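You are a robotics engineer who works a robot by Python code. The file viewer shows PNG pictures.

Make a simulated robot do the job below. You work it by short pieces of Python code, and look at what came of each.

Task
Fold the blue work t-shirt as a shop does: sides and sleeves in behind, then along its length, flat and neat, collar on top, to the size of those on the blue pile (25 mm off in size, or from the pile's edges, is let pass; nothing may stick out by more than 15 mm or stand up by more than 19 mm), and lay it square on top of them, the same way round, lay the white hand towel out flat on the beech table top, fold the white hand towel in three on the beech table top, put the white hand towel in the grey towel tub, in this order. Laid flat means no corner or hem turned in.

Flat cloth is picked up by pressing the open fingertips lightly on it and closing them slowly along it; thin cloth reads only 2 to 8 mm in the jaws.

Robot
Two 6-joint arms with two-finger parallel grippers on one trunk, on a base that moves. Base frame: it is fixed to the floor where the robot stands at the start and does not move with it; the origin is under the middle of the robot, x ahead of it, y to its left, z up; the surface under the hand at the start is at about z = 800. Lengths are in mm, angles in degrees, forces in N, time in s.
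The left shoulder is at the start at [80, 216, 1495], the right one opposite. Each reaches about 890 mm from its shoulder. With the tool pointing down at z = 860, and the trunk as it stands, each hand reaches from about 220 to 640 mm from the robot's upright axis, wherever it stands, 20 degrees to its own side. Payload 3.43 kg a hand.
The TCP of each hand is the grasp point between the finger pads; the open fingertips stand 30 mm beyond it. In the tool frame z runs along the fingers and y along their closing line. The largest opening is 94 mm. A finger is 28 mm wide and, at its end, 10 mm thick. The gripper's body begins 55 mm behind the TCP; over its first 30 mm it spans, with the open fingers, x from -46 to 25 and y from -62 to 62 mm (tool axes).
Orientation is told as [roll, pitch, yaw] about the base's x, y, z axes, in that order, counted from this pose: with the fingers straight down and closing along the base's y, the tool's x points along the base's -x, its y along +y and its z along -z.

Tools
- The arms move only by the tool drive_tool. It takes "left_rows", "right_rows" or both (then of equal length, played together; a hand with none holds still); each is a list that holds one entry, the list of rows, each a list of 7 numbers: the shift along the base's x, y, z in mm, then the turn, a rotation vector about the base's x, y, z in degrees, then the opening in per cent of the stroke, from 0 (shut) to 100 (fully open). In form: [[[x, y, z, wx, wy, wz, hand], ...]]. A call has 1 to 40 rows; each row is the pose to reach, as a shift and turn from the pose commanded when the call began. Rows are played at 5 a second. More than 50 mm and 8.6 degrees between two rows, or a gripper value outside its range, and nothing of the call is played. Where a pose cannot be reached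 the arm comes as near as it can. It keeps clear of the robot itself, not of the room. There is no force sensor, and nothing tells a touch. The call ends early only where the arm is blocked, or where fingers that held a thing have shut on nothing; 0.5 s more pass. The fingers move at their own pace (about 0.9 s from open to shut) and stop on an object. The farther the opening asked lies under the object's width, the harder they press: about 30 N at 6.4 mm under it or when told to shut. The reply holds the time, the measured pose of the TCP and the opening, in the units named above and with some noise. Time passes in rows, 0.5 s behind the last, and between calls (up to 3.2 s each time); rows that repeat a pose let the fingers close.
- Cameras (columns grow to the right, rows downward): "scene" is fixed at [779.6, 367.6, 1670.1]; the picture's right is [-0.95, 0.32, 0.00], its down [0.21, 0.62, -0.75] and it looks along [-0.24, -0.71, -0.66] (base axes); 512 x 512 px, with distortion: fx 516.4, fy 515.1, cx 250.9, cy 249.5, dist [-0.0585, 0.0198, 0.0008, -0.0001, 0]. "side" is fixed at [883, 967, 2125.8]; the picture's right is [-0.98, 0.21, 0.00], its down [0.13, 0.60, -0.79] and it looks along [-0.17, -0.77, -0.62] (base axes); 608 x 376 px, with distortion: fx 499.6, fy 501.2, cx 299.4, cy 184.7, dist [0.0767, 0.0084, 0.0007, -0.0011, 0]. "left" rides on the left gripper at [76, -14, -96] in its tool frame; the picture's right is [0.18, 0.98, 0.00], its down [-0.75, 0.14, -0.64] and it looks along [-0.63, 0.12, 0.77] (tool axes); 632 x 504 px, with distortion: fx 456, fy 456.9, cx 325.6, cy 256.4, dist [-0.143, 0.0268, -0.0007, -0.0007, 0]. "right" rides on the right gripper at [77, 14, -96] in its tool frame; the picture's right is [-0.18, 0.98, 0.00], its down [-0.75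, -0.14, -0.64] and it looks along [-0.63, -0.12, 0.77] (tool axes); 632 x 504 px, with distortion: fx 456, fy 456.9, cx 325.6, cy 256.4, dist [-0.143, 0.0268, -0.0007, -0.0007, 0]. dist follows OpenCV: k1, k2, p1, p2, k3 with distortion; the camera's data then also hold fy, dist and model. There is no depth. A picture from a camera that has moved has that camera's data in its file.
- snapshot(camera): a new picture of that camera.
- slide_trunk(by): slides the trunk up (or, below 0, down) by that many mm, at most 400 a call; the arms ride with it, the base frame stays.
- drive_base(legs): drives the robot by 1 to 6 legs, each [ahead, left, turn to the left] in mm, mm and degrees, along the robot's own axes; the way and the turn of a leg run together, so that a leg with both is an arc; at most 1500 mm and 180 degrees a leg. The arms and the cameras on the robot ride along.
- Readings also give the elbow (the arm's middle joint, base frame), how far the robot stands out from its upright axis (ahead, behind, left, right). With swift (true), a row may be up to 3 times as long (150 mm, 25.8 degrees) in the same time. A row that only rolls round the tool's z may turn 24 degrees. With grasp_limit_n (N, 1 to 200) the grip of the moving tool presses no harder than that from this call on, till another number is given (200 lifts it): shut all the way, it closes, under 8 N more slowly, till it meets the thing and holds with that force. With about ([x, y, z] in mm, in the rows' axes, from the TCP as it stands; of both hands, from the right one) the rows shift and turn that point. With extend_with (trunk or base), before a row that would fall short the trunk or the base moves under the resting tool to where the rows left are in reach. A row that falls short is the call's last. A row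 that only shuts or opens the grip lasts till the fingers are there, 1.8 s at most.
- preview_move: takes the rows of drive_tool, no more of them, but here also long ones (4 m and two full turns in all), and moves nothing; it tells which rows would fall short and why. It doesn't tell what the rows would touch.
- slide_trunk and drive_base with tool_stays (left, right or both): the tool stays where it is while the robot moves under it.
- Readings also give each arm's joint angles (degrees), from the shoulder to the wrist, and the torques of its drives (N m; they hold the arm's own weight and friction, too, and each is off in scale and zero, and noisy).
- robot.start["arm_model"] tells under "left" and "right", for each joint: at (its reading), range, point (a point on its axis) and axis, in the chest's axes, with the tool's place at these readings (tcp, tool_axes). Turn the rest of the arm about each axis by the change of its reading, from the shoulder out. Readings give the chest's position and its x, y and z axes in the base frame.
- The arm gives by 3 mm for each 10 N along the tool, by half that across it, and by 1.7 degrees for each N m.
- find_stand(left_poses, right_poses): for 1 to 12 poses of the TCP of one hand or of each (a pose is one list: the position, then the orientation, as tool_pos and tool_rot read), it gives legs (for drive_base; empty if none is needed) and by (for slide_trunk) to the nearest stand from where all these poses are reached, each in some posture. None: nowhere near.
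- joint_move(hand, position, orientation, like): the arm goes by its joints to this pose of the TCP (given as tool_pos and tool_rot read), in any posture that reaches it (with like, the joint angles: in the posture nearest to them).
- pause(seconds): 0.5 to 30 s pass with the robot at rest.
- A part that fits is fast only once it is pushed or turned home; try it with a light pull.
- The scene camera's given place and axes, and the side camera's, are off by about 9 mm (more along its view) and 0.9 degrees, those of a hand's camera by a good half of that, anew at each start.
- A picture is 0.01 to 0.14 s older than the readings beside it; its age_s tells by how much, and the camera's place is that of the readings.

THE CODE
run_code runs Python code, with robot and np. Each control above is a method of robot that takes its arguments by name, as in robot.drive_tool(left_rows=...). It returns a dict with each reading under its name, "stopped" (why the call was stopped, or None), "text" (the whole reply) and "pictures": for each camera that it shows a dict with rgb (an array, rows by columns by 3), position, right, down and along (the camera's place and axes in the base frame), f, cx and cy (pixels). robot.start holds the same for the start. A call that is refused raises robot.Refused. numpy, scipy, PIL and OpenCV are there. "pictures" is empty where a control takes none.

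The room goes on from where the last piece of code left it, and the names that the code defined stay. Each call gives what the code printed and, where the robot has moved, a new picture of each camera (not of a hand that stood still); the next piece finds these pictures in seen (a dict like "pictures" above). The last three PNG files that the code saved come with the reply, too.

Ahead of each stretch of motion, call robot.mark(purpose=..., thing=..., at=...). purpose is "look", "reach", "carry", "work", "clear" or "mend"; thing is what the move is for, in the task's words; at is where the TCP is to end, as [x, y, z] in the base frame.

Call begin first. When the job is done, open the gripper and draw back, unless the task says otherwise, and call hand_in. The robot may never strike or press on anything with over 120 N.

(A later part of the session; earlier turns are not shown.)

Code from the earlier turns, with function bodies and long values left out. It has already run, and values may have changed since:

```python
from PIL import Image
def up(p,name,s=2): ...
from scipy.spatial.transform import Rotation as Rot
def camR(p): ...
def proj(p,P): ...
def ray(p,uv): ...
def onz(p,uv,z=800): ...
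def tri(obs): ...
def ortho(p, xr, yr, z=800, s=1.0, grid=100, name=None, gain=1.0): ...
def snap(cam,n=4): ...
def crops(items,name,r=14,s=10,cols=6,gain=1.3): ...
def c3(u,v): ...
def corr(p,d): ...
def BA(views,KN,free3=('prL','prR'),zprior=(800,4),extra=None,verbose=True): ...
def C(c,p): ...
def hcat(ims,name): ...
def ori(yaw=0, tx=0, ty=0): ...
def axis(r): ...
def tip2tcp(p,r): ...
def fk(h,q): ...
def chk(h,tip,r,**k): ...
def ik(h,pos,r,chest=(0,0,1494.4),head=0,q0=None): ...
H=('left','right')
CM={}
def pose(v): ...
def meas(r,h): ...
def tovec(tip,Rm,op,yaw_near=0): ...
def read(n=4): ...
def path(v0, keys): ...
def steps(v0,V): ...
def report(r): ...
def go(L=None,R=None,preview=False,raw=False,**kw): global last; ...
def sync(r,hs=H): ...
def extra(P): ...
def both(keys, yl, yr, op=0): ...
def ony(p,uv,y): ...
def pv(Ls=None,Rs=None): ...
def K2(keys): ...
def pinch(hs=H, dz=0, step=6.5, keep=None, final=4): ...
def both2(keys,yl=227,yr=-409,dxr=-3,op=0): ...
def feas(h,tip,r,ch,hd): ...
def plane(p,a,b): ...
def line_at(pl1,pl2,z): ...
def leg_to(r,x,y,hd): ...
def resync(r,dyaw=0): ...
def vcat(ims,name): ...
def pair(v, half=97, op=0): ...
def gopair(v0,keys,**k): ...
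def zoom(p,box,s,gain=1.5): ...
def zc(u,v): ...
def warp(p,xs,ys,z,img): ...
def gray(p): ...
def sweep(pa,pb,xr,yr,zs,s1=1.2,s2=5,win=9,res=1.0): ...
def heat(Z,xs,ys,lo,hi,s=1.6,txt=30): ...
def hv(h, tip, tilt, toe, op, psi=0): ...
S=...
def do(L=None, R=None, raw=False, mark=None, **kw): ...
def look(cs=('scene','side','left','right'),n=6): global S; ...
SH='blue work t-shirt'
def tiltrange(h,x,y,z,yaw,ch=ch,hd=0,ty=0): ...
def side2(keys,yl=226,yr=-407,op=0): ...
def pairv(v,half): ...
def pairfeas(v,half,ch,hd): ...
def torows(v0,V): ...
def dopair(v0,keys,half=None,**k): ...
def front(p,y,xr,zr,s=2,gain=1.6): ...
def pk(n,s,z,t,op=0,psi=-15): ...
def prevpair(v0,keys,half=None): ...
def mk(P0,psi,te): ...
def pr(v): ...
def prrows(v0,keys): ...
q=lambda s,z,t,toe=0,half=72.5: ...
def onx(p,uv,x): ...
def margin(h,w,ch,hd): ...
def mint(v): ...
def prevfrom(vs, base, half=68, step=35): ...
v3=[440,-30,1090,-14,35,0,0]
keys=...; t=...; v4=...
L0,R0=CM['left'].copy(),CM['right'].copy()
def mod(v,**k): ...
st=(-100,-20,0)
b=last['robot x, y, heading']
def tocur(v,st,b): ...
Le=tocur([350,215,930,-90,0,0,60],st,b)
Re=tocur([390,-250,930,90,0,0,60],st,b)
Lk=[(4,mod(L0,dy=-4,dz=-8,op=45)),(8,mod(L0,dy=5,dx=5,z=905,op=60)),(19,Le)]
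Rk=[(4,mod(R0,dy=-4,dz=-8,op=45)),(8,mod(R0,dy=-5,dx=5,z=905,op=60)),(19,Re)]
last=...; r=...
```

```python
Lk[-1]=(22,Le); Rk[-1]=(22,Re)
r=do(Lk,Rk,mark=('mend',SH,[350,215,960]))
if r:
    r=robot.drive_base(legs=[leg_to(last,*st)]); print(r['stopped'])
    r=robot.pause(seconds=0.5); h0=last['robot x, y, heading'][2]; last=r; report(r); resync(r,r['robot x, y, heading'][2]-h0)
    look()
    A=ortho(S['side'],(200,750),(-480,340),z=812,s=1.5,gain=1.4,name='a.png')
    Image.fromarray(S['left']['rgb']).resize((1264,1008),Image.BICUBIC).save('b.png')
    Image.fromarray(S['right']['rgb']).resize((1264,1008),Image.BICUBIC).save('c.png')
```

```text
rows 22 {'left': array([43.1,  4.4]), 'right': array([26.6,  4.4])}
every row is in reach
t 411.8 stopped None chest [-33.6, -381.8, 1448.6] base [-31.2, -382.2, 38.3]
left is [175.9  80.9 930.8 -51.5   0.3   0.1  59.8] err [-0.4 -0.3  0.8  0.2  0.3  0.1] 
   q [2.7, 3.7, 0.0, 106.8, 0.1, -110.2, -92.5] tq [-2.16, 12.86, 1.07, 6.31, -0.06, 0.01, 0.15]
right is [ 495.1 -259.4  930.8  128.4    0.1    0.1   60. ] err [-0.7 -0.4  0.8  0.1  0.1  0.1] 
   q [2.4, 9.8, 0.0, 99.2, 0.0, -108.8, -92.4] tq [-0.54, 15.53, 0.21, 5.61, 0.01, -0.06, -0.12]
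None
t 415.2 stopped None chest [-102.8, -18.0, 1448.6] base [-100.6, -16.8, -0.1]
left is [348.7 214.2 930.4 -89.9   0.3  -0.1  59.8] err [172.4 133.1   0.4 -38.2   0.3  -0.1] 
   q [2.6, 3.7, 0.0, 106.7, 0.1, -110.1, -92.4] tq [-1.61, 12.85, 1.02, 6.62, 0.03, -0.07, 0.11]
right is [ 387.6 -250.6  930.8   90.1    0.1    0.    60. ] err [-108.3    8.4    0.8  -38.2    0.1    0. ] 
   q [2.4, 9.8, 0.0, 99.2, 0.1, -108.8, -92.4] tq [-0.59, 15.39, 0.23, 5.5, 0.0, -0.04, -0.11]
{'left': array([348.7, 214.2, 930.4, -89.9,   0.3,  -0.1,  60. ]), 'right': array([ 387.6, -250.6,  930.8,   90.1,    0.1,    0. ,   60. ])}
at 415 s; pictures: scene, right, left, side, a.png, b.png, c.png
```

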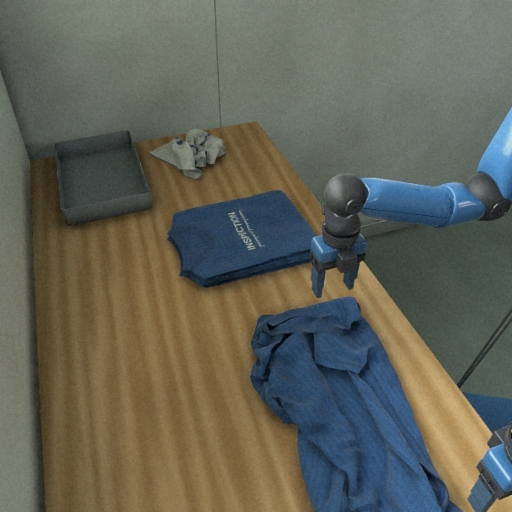

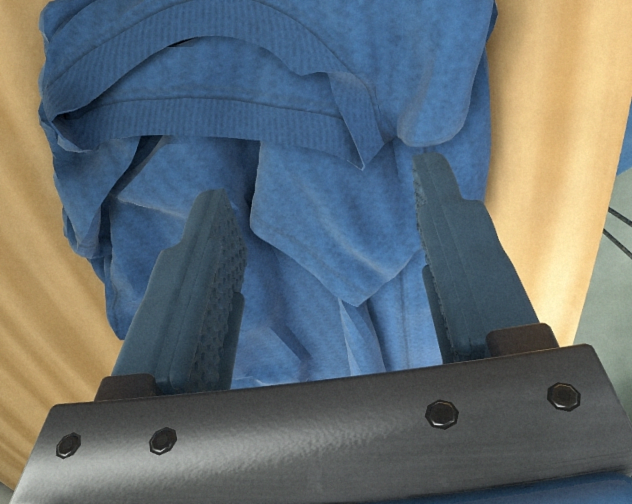

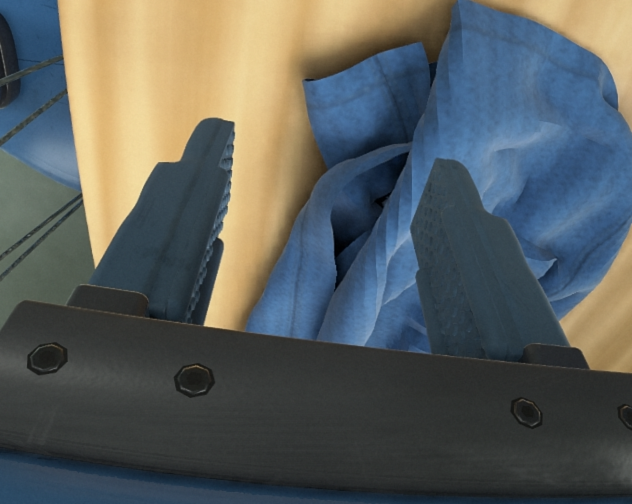

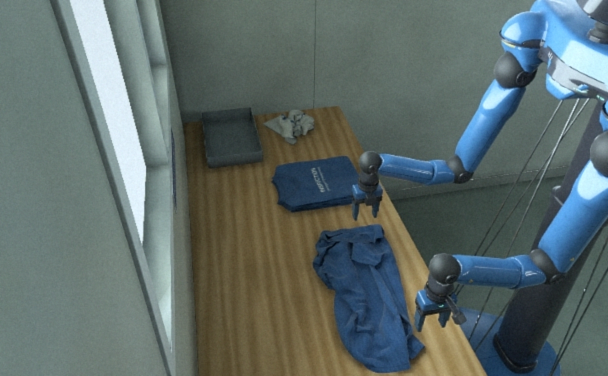

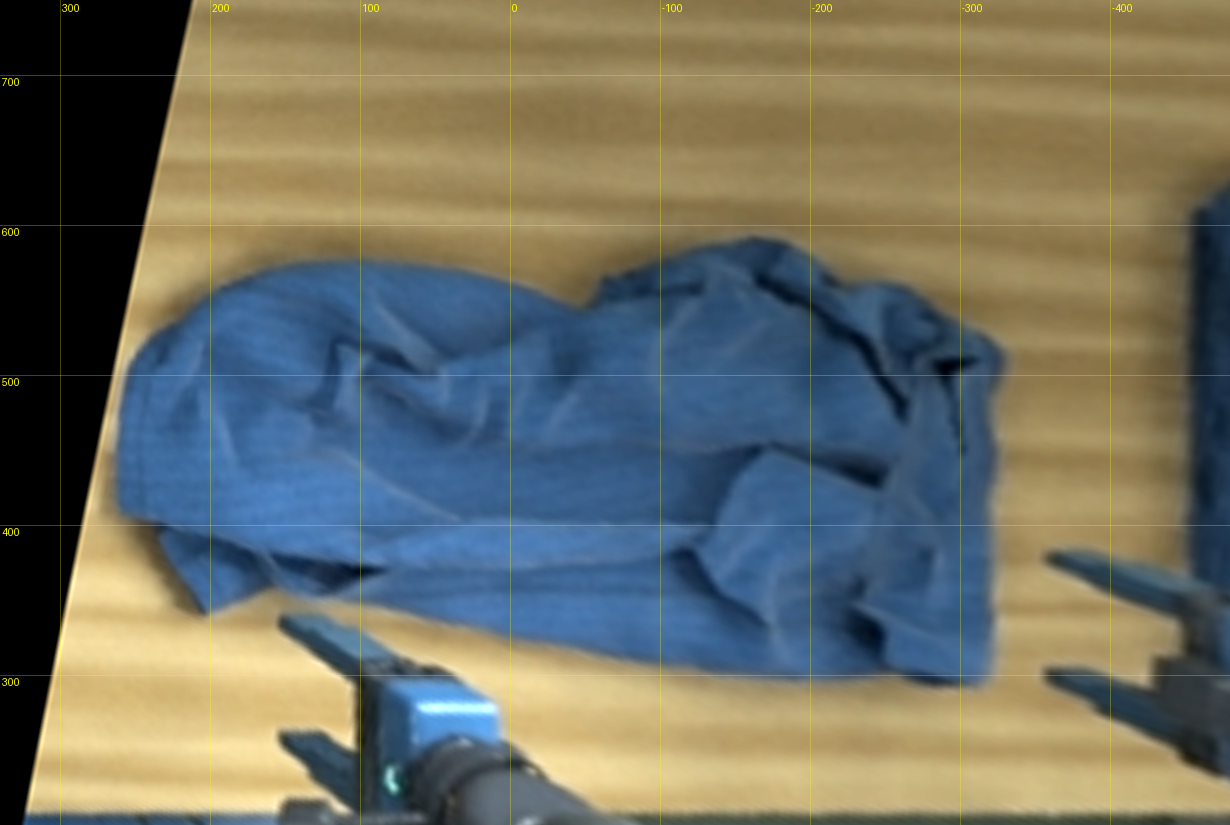

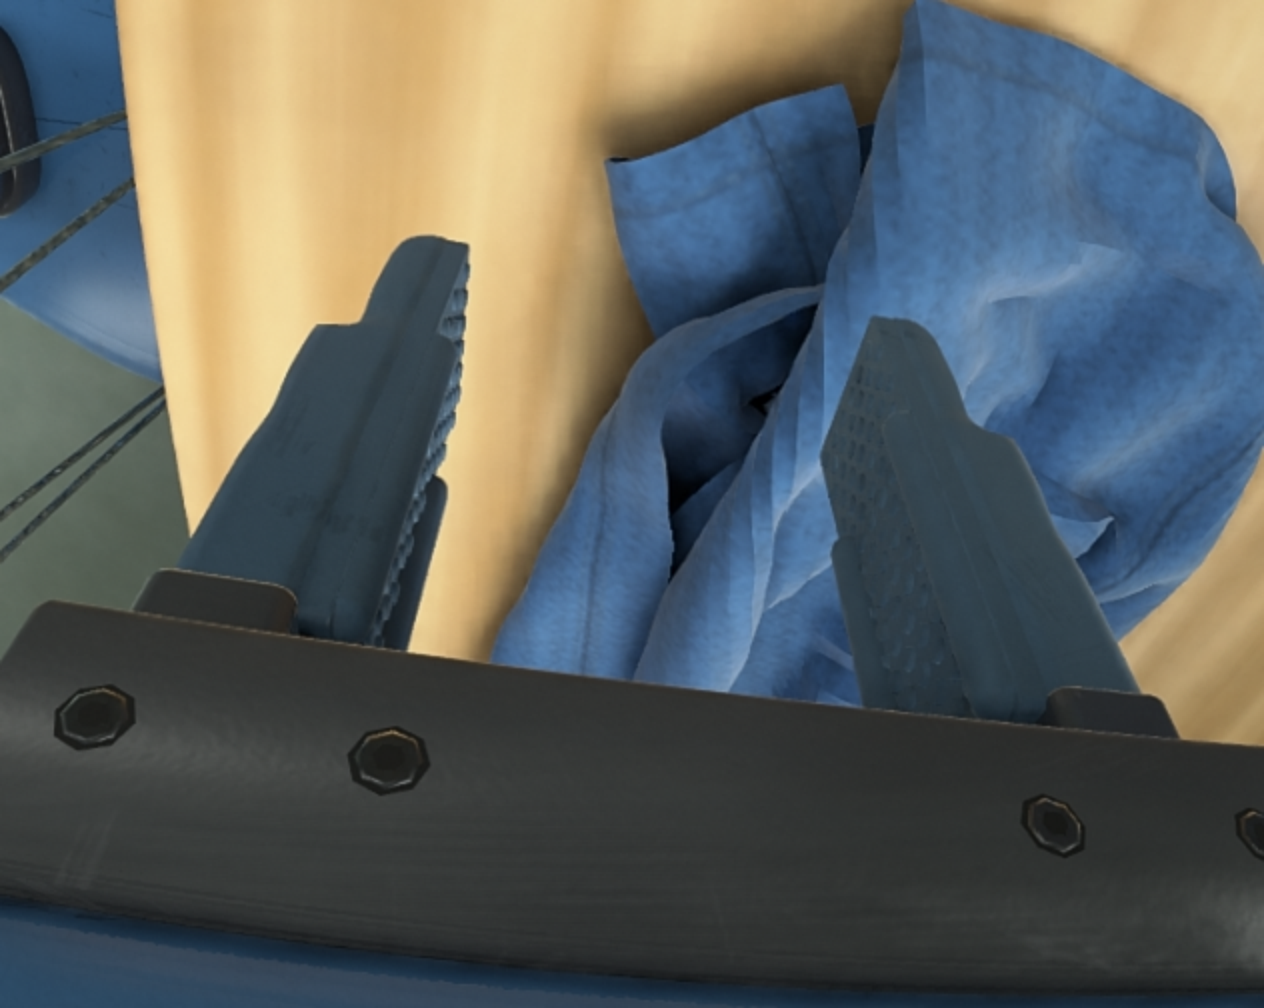

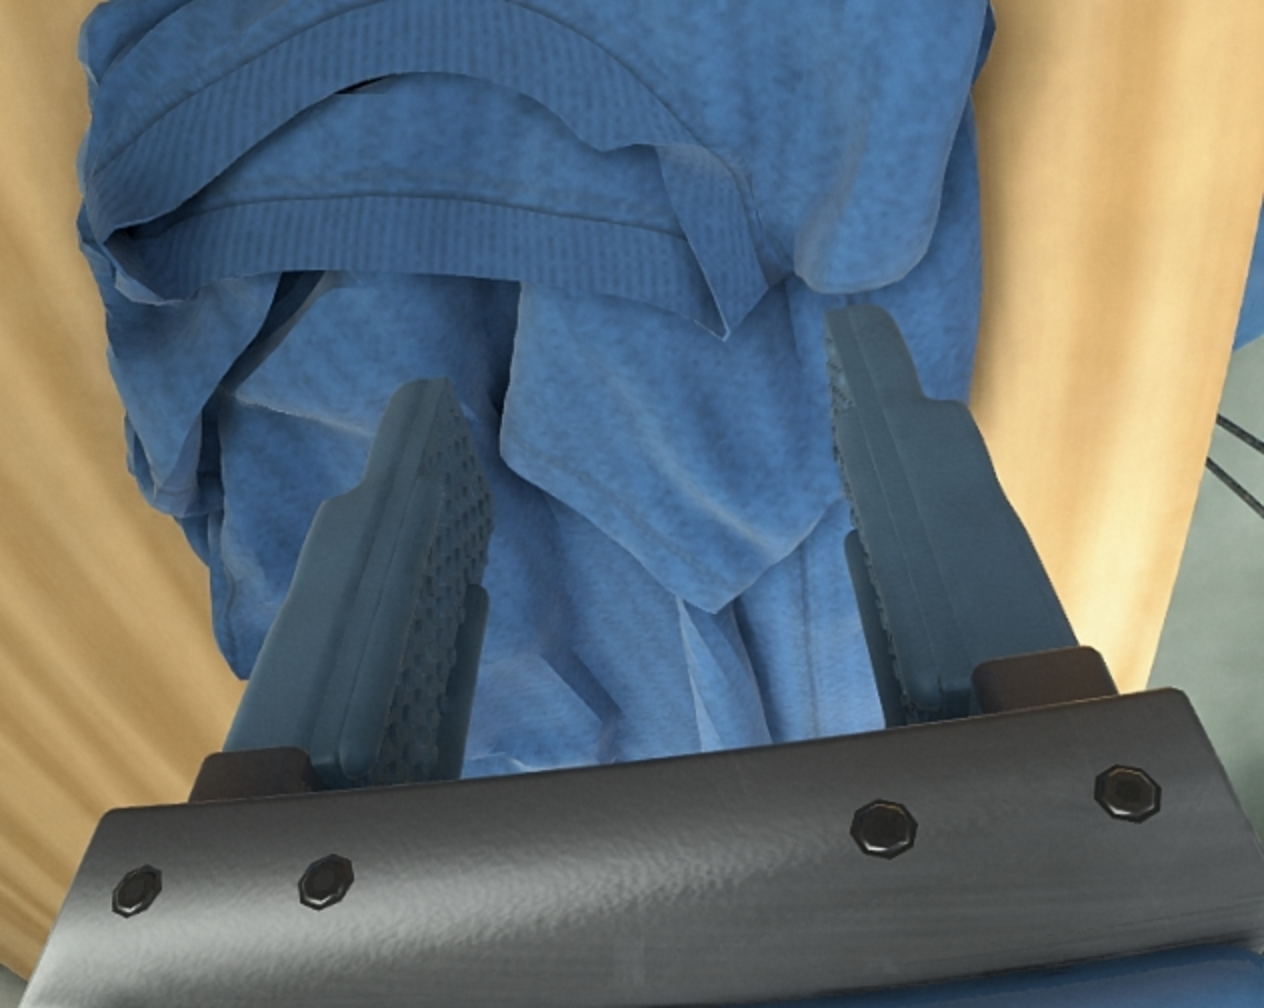

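```python
look(n=10); S0=dict(S)
A=ortho(S['left'],(280,480),(120,300),z=808,s=4,grid=20,gain=1.3)
B=ortho(S['right'],(280,520),(-330,-100),z=825,s=3.3,grid=20,gain=1.4)
hcat([A,B],'a.png')
zs=np.arange(800,856,2.)
xs,ys,N=sweep(S['right'],S['scene'],(280,520),(-330,-100),zs,win=7)
Z=zs[N.argmax(0)]; Z[N.max(0)<0.4]=np.nan
B2=ortho(S['scene'],(280,520),(-330,-100),z=825,s=3.3,grid=20,gain=1.8)
hcat([heat(Z,xs,ys,800,850,s=3.3,txt=15),B2],'b.png')
```

```text
at 415 s; pictures: a.png, b.png
```

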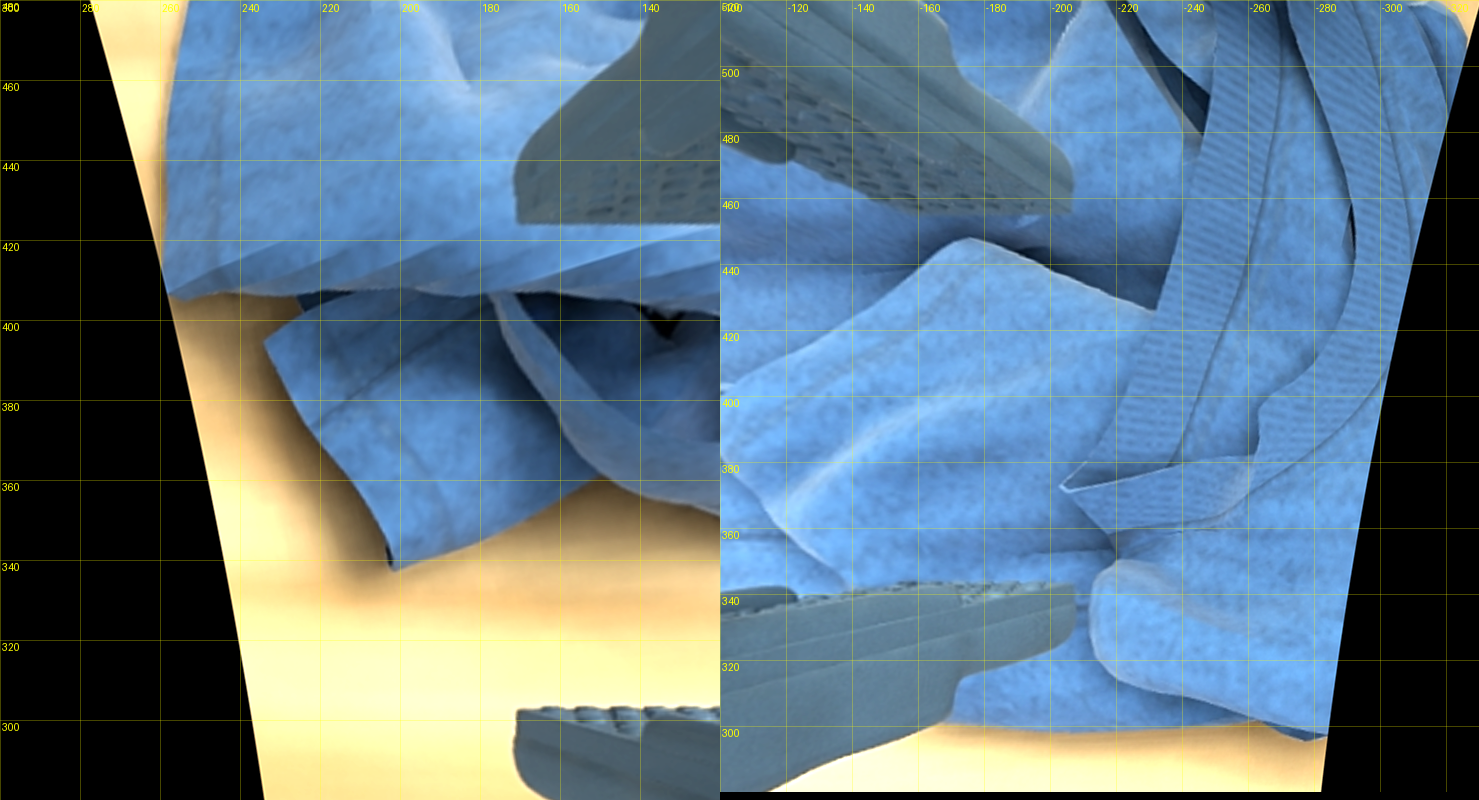

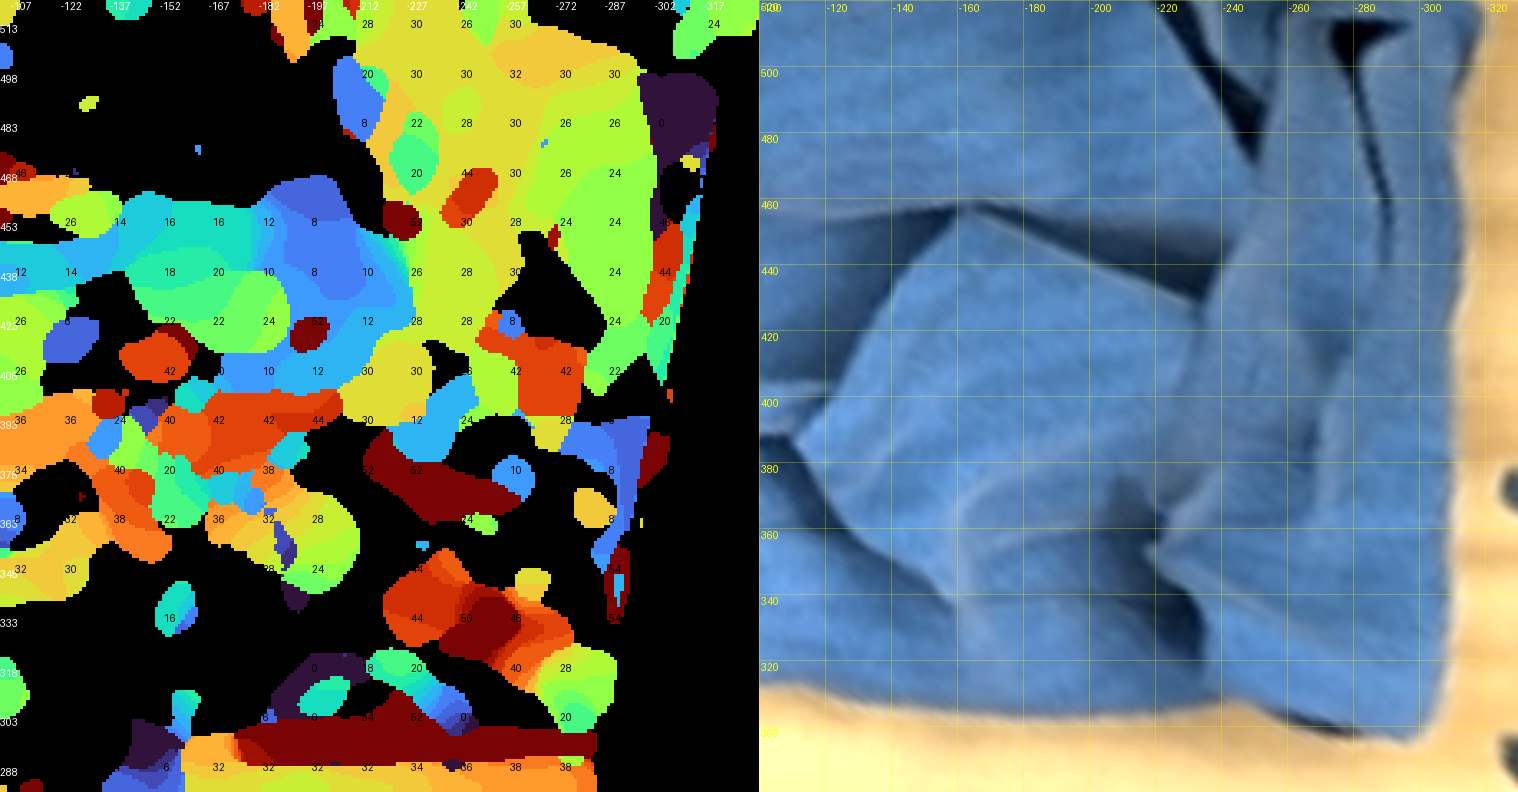

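```python
r=do([(5,[372,207,862,-60,0,0,46])],[(5,[434,-204,872,68,0,0,40])],mark=('mend',SH,[372,207,835]))
if r:
    look(n=10)
    out=[]
    for h,xr,yr,lo,hi in (('left',(320,440),(150,270),800,830),('right',(370,490),(-260,-140),800,845)):
        zs=np.arange(798,850,1.)
        xs,ys,N=sweep(S[h],S0[h],xr,yr,zs,s1=.6,s2=3,win=3.5,res=.5)
        Z=zs[N.argmax(0)]; Z[N.max(0)<0.45]=np.nan
        out.append(heat(Z,xs,ys,lo,hi,s=2.5,txt=16)); out.append(ortho(S[h],xr,yr,z=812 if h=='left' else 820,s=5,grid=20,gain=1.3))
    hcat(out[:2],'a.png'); hcat(out[2:],'b.png')
```

```text
steps too long left 21.5 8.9
at 415 s; pictures: none, as the robot has not moved
```

```python
r=do([(6,[372,207,862,-60,0,0,46])],[(6,[434,-204,872,68,0,0,40])],mark=('mend',SH,[372,207,835]))
if r:
    look(n=10)
    out=[]
    for h,xr,yr,lo,hi in (('left',(320,440),(150,270),800,830),('right',(370,490),(-260,-140),800,845)):
        zs=np.arange(798,850,1.)
        xs,ys,N=sweep(S[h],S0[h],xr,yr,zs,s1=.6,s2=3,win=3.5,res=.5)
        Z=zs[N.argmax(0)]; Z[N.max(0)<0.45]=np.nan
        out.append(heat(Z,xs,ys,lo,hi,s=2.5,txt=16)); out.append(ortho(S[h],xr,yr,z=812 if h=='left' else 820,s=5,grid=20,gain=1.3))
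    hcat(out[:2],'a.png'); hcat(out[2:],'b.png')
```

```text
rows 6 {'left': array([17.5,  7.2]), 'right': array([21.2,  5.3])}
every row is in reach
t 416.8 stopped None chest [-102.6, -18.1, 1448.6] base [-100.6, -16.7, -0.1]
left is [372.  206.8 861.4 -59.9  -0.3   0.1  45.7] err [-0.  -0.2 -0.6  0.1 -0.3  0.1] 
   q [1.3, 6.3, 0.0, 91.1, -0.1, -97.7, -61.2] tq [-1.61, 13.7, 1.19, 7.16, 0.07, -0.06, 0.07]
right is [ 433.9 -203.6  871.5   67.9    0.     0.    40.1] err [-0.1  0.4 -0.5 -0.1  0.   0. ] 
   q [-3.7, 16.4, 0.0, 79.4, 0.0, -95.8, -64.1] tq [-0.48, 17.78, 0.4, 5.78, 0.07, 0.01, -0.12]
at 417 s; pictures: scene, right, left, side, a.png, b.png
```

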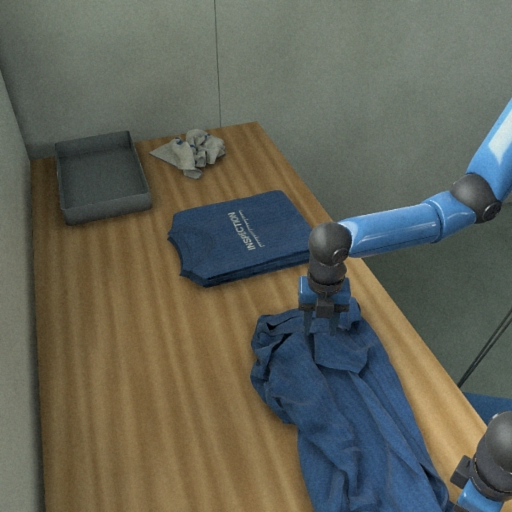

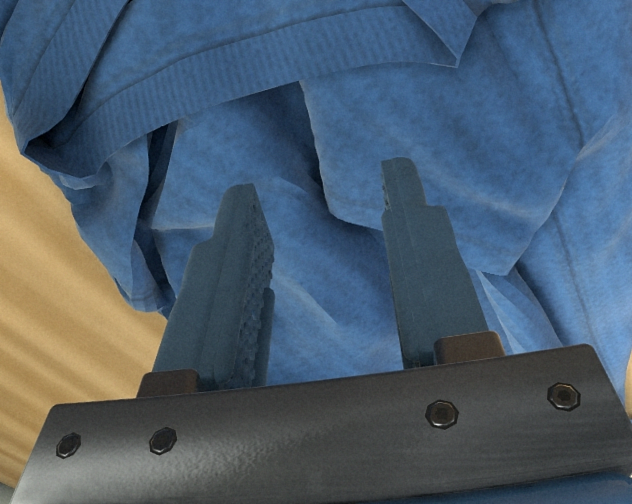

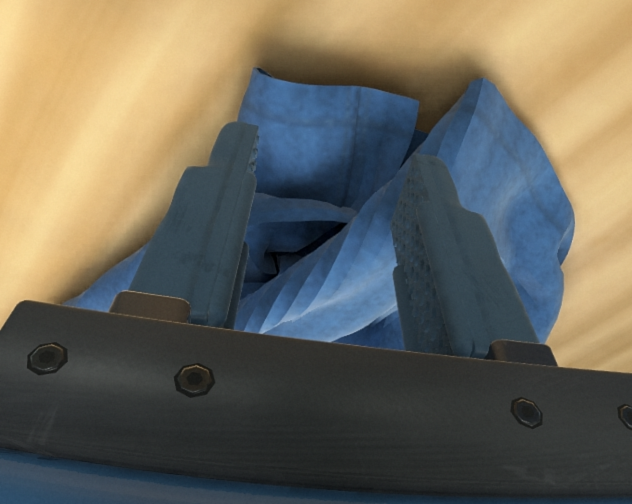

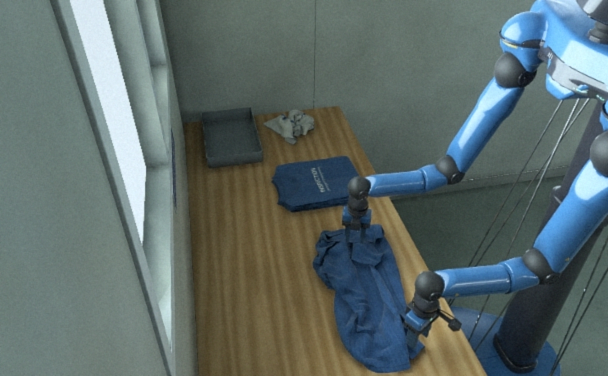

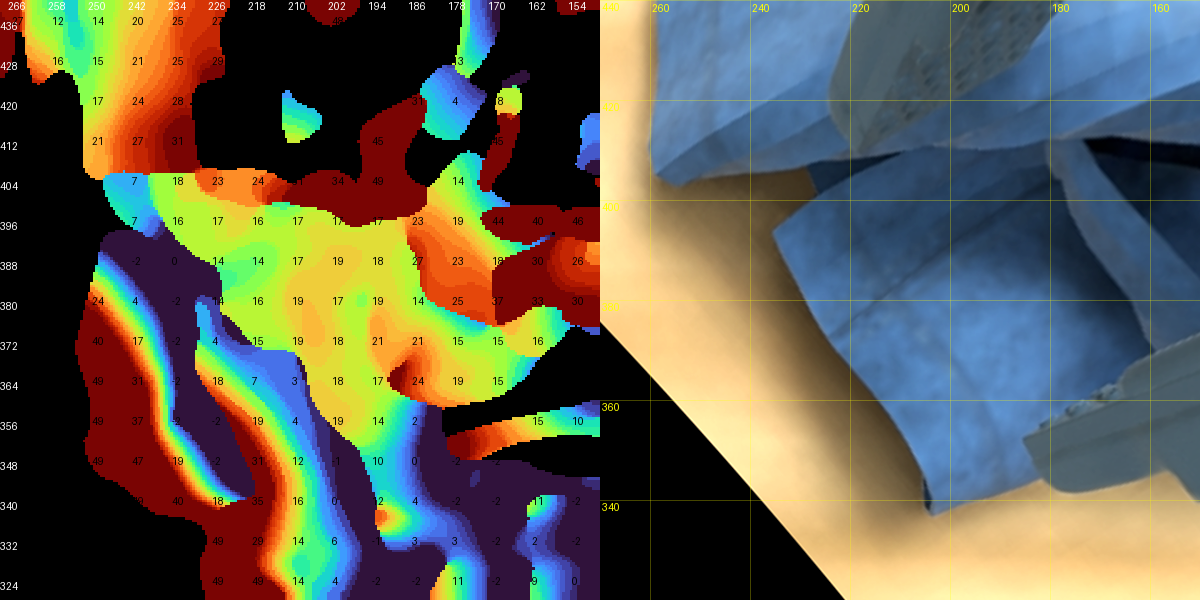

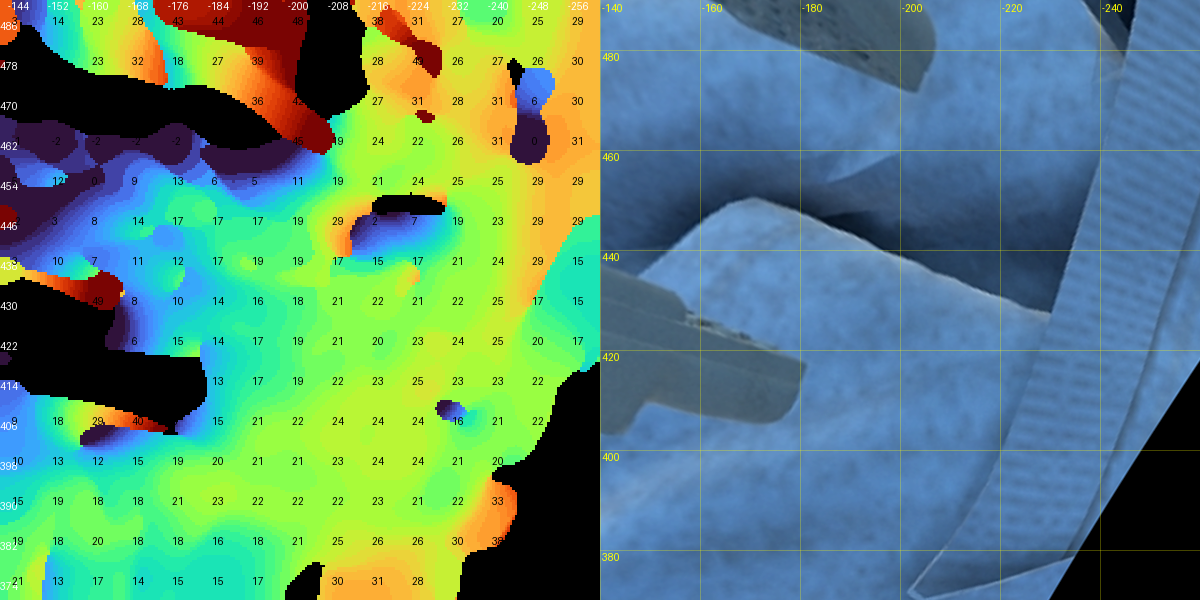

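```python
r=do([(3,[376,207,828,-69,0,0,36]),(6,[376,207,807,-70,0,0,36])],[(3,[427,-200.3,832,68,0,0,34]),(6,[426.7,-200.3,808.5,68,0,0,34])],mark=('mend',SH,[376,207,837]))
if r:
    look(('left','right'),4); hcat([Image.fromarray(S[h]['rgb']) for h in H],'a.png')
```

```text
rows 6 {'left': array([14.6,  4.2]), 'right': array([17.5,  0. ])}
every row is in reach
t 418.7 stopped None chest [-103.0, -18.1, 1448.6] base [-100.6, -16.7, -0.1]
left is [376.5 207.2 807.  -70.1  -0.2  -0.1  36.4] err [ 0.5  0.2  0.  -0.1 -0.2 -0.1] 
   q [1.4, 7.6, 0.0, 79.6, 0.0, -87.4, -71.5] tq [-1.66, 13.74, 1.14, 6.25, 0.04, -0.14, 0.07]
right is [ 426.6 -200.1  809.1   67.9   -0.1    0.    33.2] err [-0.1  0.2  0.6 -0.1 -0.1  0. ] 
   q [-4.2, 16.5, 0.0, 67.9, 0.0, -84.5, -63.7] tq [-0.3, 17.15, 0.46, 5.41, -0.05, -0.03, -0.12]
at 419 s; pictures: scene, right, left, side, a.png
```

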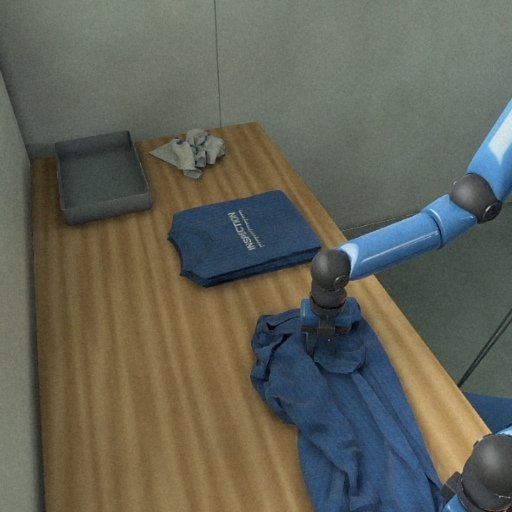

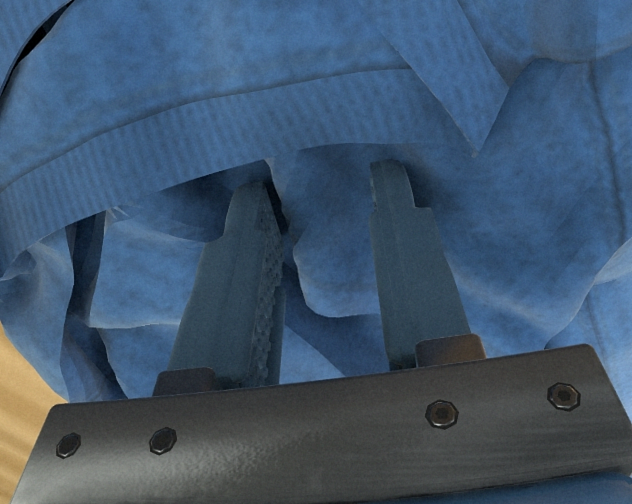

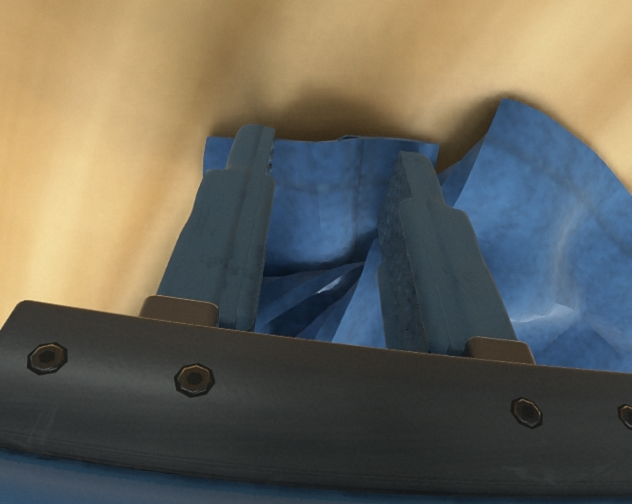

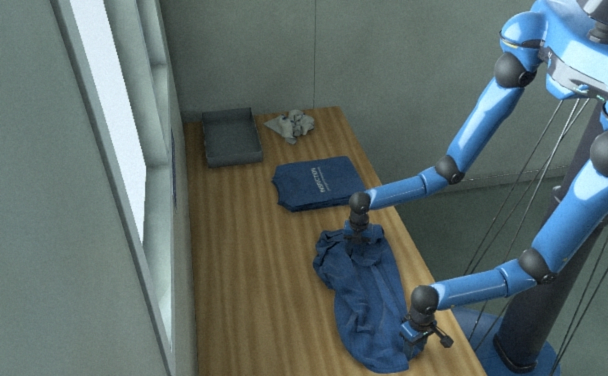

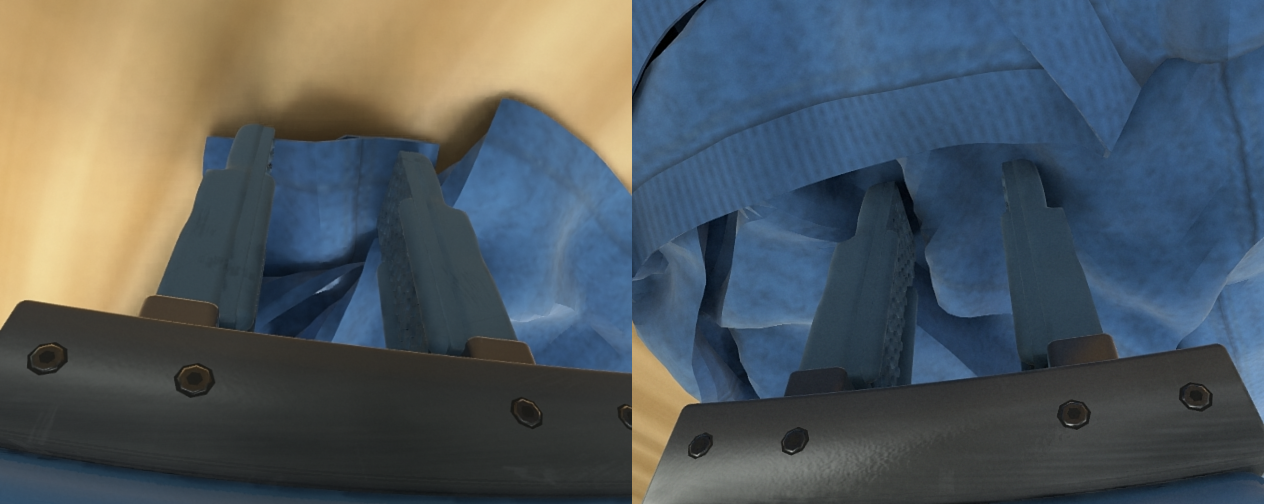

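```python
def pinch2(dz={'left':0,'right':0},step=6.5,keep=None,final=4):
    A={}
    for h in dz:
        v=CM[h].copy(); ops=[v[6]]*(2 if dz[h] else 0)+list(np.arange(v[6]-step,9,-step))+[0,0,0]; rows=[]; prev=v[6]
        for i,o in enumerate(ops):
            w=v.copy(); w[6]=o; w[2]+=dz[h]*min(1,(i+1)/2)
            if keep and keep.get(h) is not None: w[:2]+=np.array(keep[h],float)*(v[6]-max(prev,final))/2
            prev=o; rows.append(w)
        A[h]=rows
    return go(A.get('left'),A.get('right'),raw=True)
r=pinch2({'left':-6,'right':-1.5})
look(('left','right'),4); hcat([Image.fromarray(S[h]['rgb']) for h in H],'a.png')
```

```text
t 429.0 stopped None chest [-104.5, -18.3, 1448.7] base [-100.6, -16.7, -0.1]
left is [376.8 207.3 804.9 -70.    0.4   0.    5.3] err [0.8 0.3 3.9 0.  0.4 0. ] 
   q [1.4, 7.6, 0.0, 79.2, 0.0, -86.4, -71.4] tq [-1.74, 10.05, 1.13, 3.62, -0.07, -0.24, 0.12]
right is [ 426.4 -200.   807.1   67.9   -0.2    0.1    3.9] err [-0.3  0.3  0.1 -0.1 -0.2  0.1] 
   q [-4.3, 16.9, 0.0, 66.9, 0.1, -84.0, -63.6] tq [-1.04, 17.7, 0.12, 4.66, -0.04, 0.16, -0.05]
at 429 s; pictures: scene, right, left, side, a.png
```

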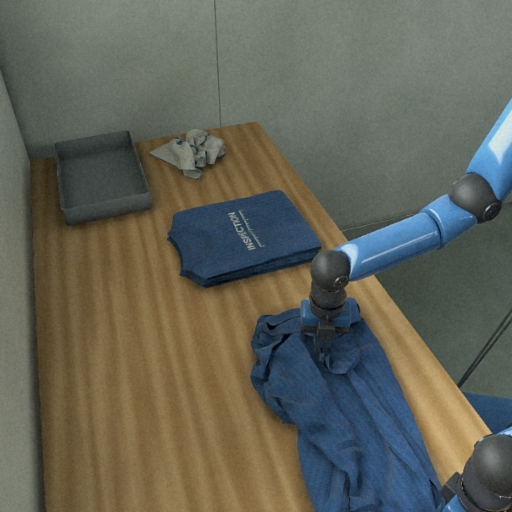

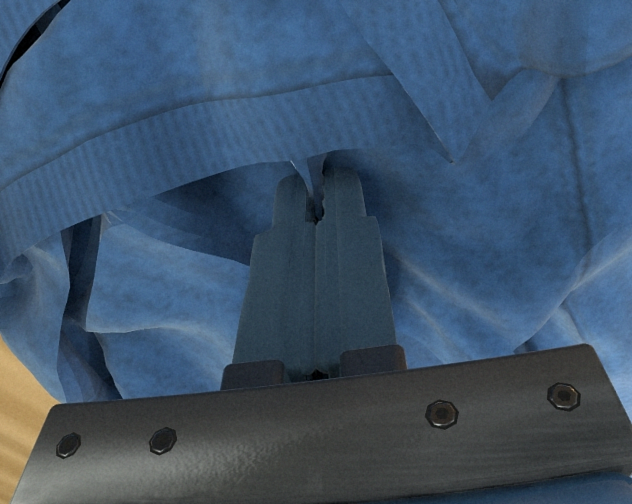

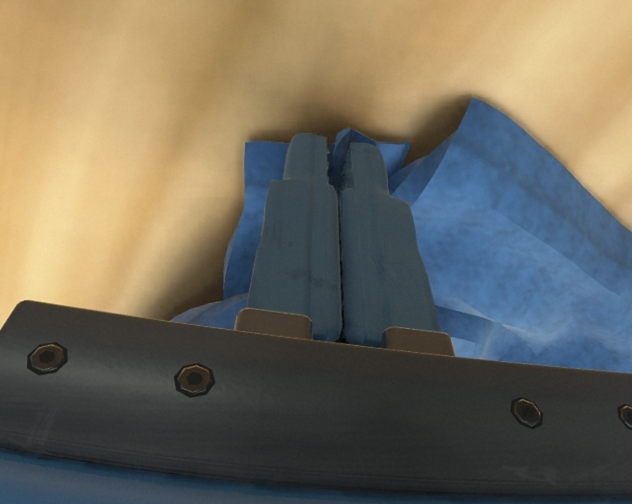

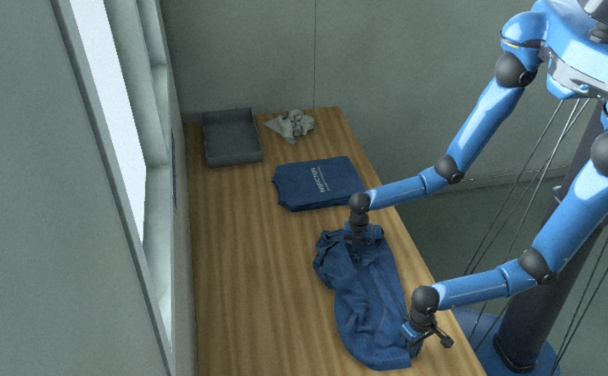

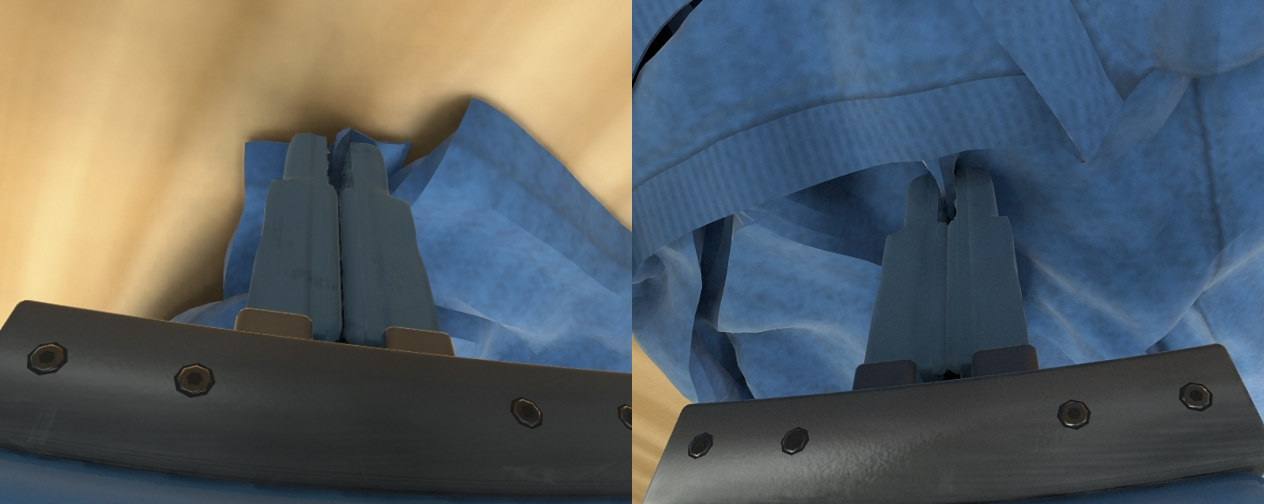

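```python
r=do([(3,[378,209,845,-73,2,0,0]),(12,[450,228,1090,-90,22,0,0])],[(3,[429,-201,850,71,2,0,0]),(12,[470,-255,1100,90,22,10,0])],mark=('mend',SH,[450,228,1118]))
if r:
    look(); zoom(S['scene'],(200,170,512,512),3,1.6).save('a.png'); zoom(S['side'],(270,130,520,376),4,1.6).save('b.png')
```

```text
rows 12 {'left': array([37.9,  4. ]), 'right': array([38.8,  4.5])}
every row is in reach
t 432.5 stopped None chest [-102.6, -18.1, 1448.6] base [-100.6, -16.7, -0.1]
left is [ 450.1  227.9 1089.7  -90.    21.9    0.     4.9] err [ 0.1 -0.1 -0.3  0.  -0.1  0. ] 
   q [4.5, 15.9, 0.0, 118.9, 1.8, -113.0, -93.5] tq [-1.46, 15.89, 1.15, 6.06, -0.05, 0.43, 0.08]
right is [ 470.3 -254.5 1099.4   90.1   22.    10.2    3.7] err [ 0.3  0.5 -0.6  0.1 -0.   0.2] 
   q [8.6, 19.6, 0.0, 114.5, 14.2, -112.8, -90.6] tq [-0.83, 18.14, 0.37, 5.28, 0.15, 0.35, -0.1]
at 433 s; pictures: scene, right, left, side, a.png, b.png
```

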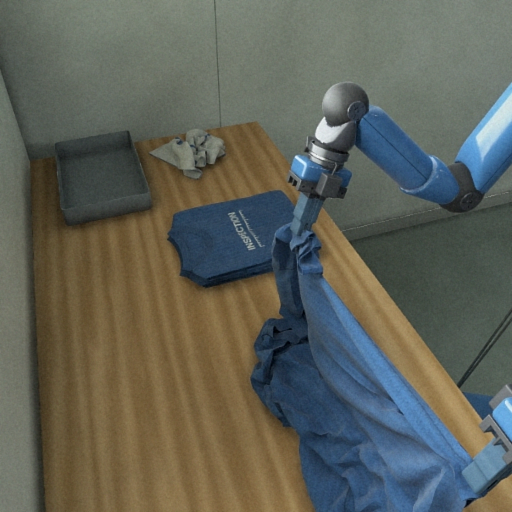

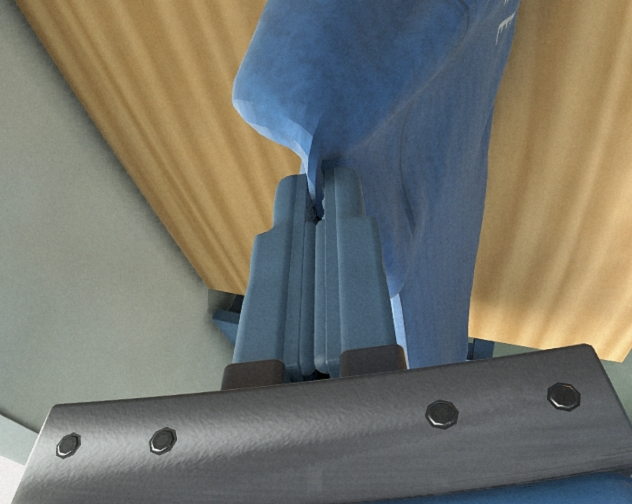

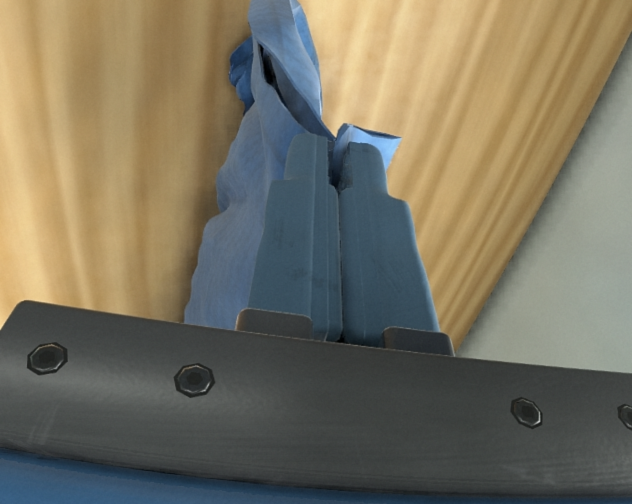

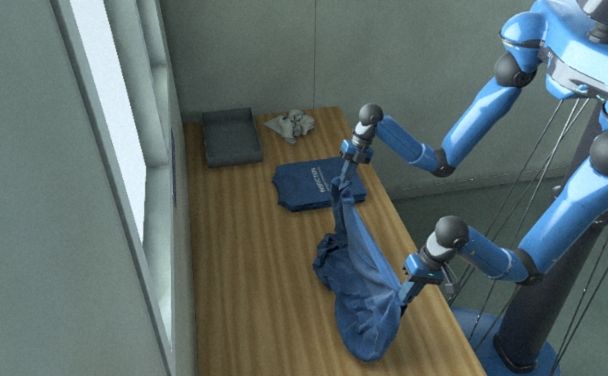

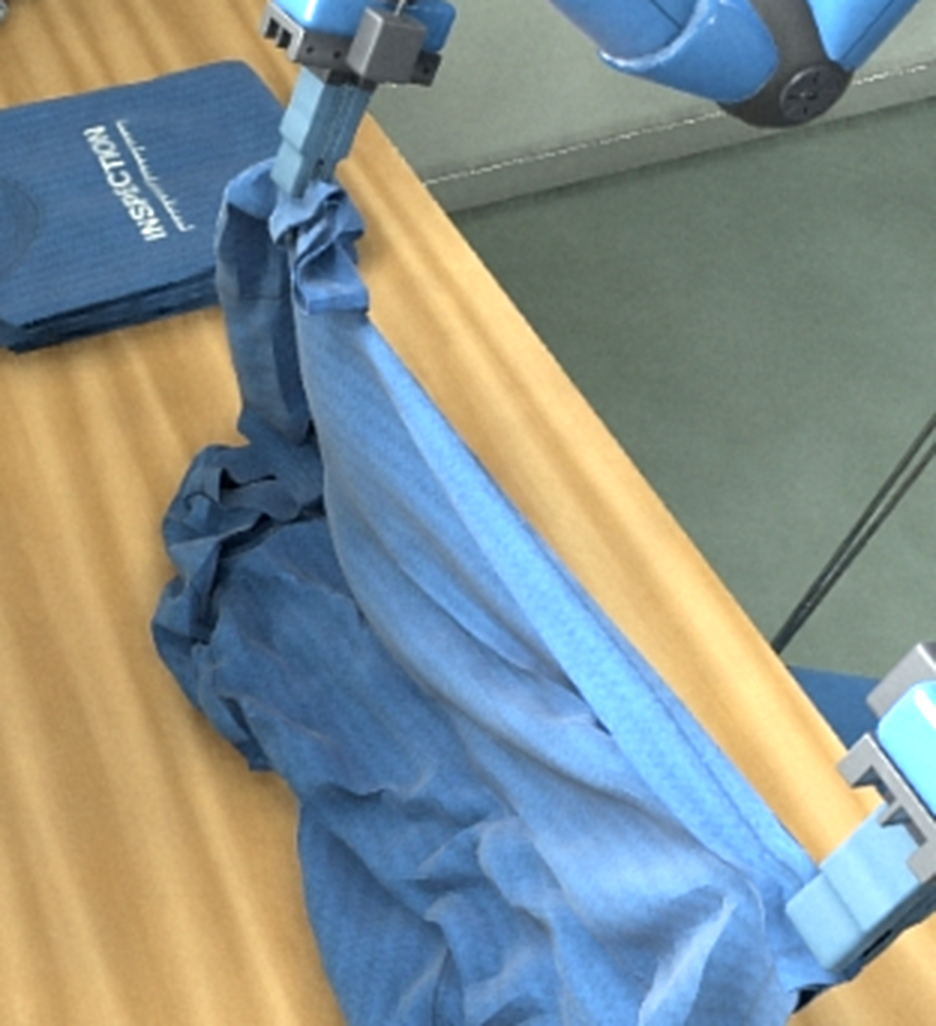

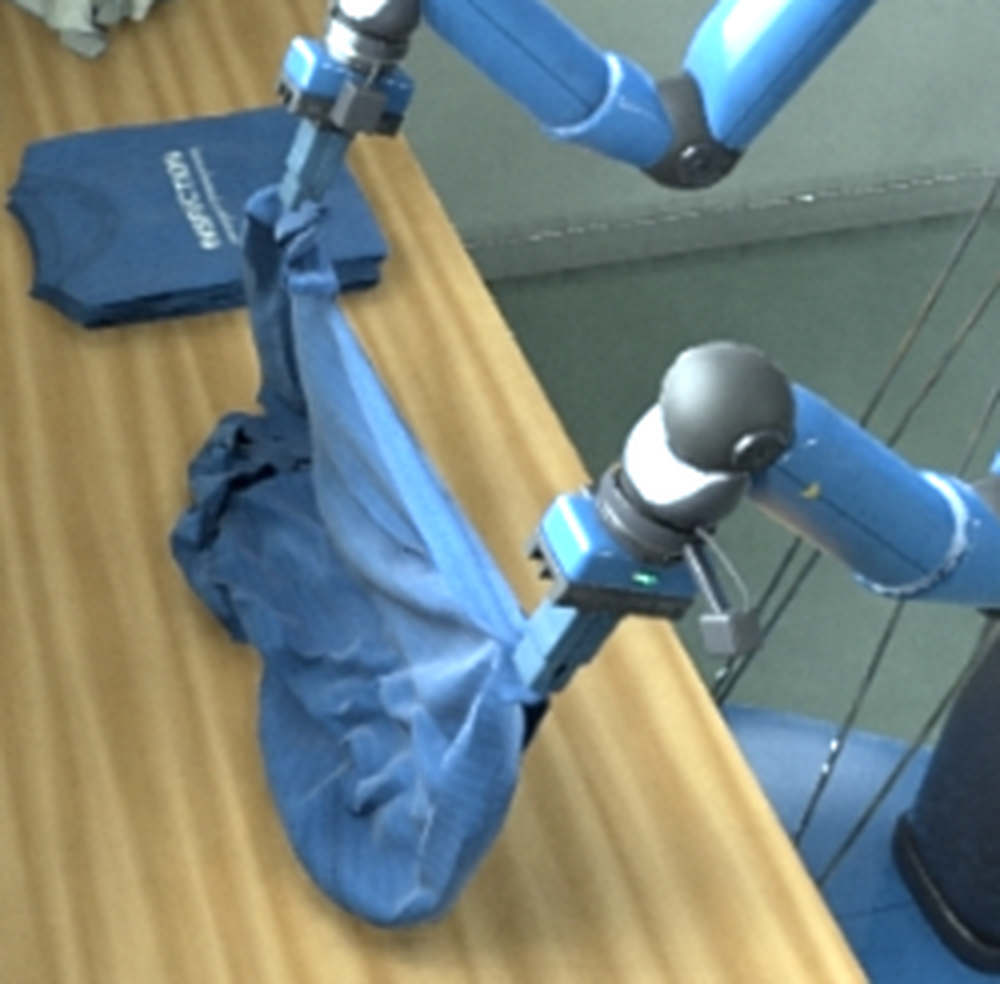

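```python
Lk=[(8,[560,238,1330,-90,50,0,0]),(17,[680,245,1580,-90,72,0,0])]
Rk=[(8,[570,-268,1300,90,46,10,0]),(17,[700,-275,1490,90,62,10,0])]
r=do(Lk,Rk,mark=('mend',SH,[680,245,1590]))
if r:
    look(); zoom(S['scene'],(100,100,512,512),2,1.4).save('a.png'); zoom(S['side'],(170,50,520,376),3,1.6).save('b.png')
```

```text
rows 17 {'left': array([41.6,  4.6]), 'right': array([35.3,  4. ])}
every row is in reach
t 436.6 stopped None chest [-102.3, -18.1, 1448.6] base [-100.6, -16.7, -0.1]
left is [ 680.5  243.5 1580.5  -90.2   72.3   -0.3    4.4] err [ 0.5 -1.5  0.5 -0.2  0.3 -0.3] 
   q [5.6, 70.0, 0.0, 93.1, 5.5, -90.9, -91.7] tq [0.75, 27.18, 1.07, 4.13, -0.71, 1.4, 0.11]
right is [ 700.4 -273.2 1490.6   90.2   62.    10.4    3.7] err [ 0.4  1.8  0.6  0.2 -0.   0.4] 
   q [8.1, 65.4, 0.0, 87.7, 15.6, -91.3, -88.5] tq [2.28, 28.67, 0.41, 4.09, -1.02, 1.01, -0.14]
at 442 s; pictures: scene, right, left, side, a.png, b.png
```

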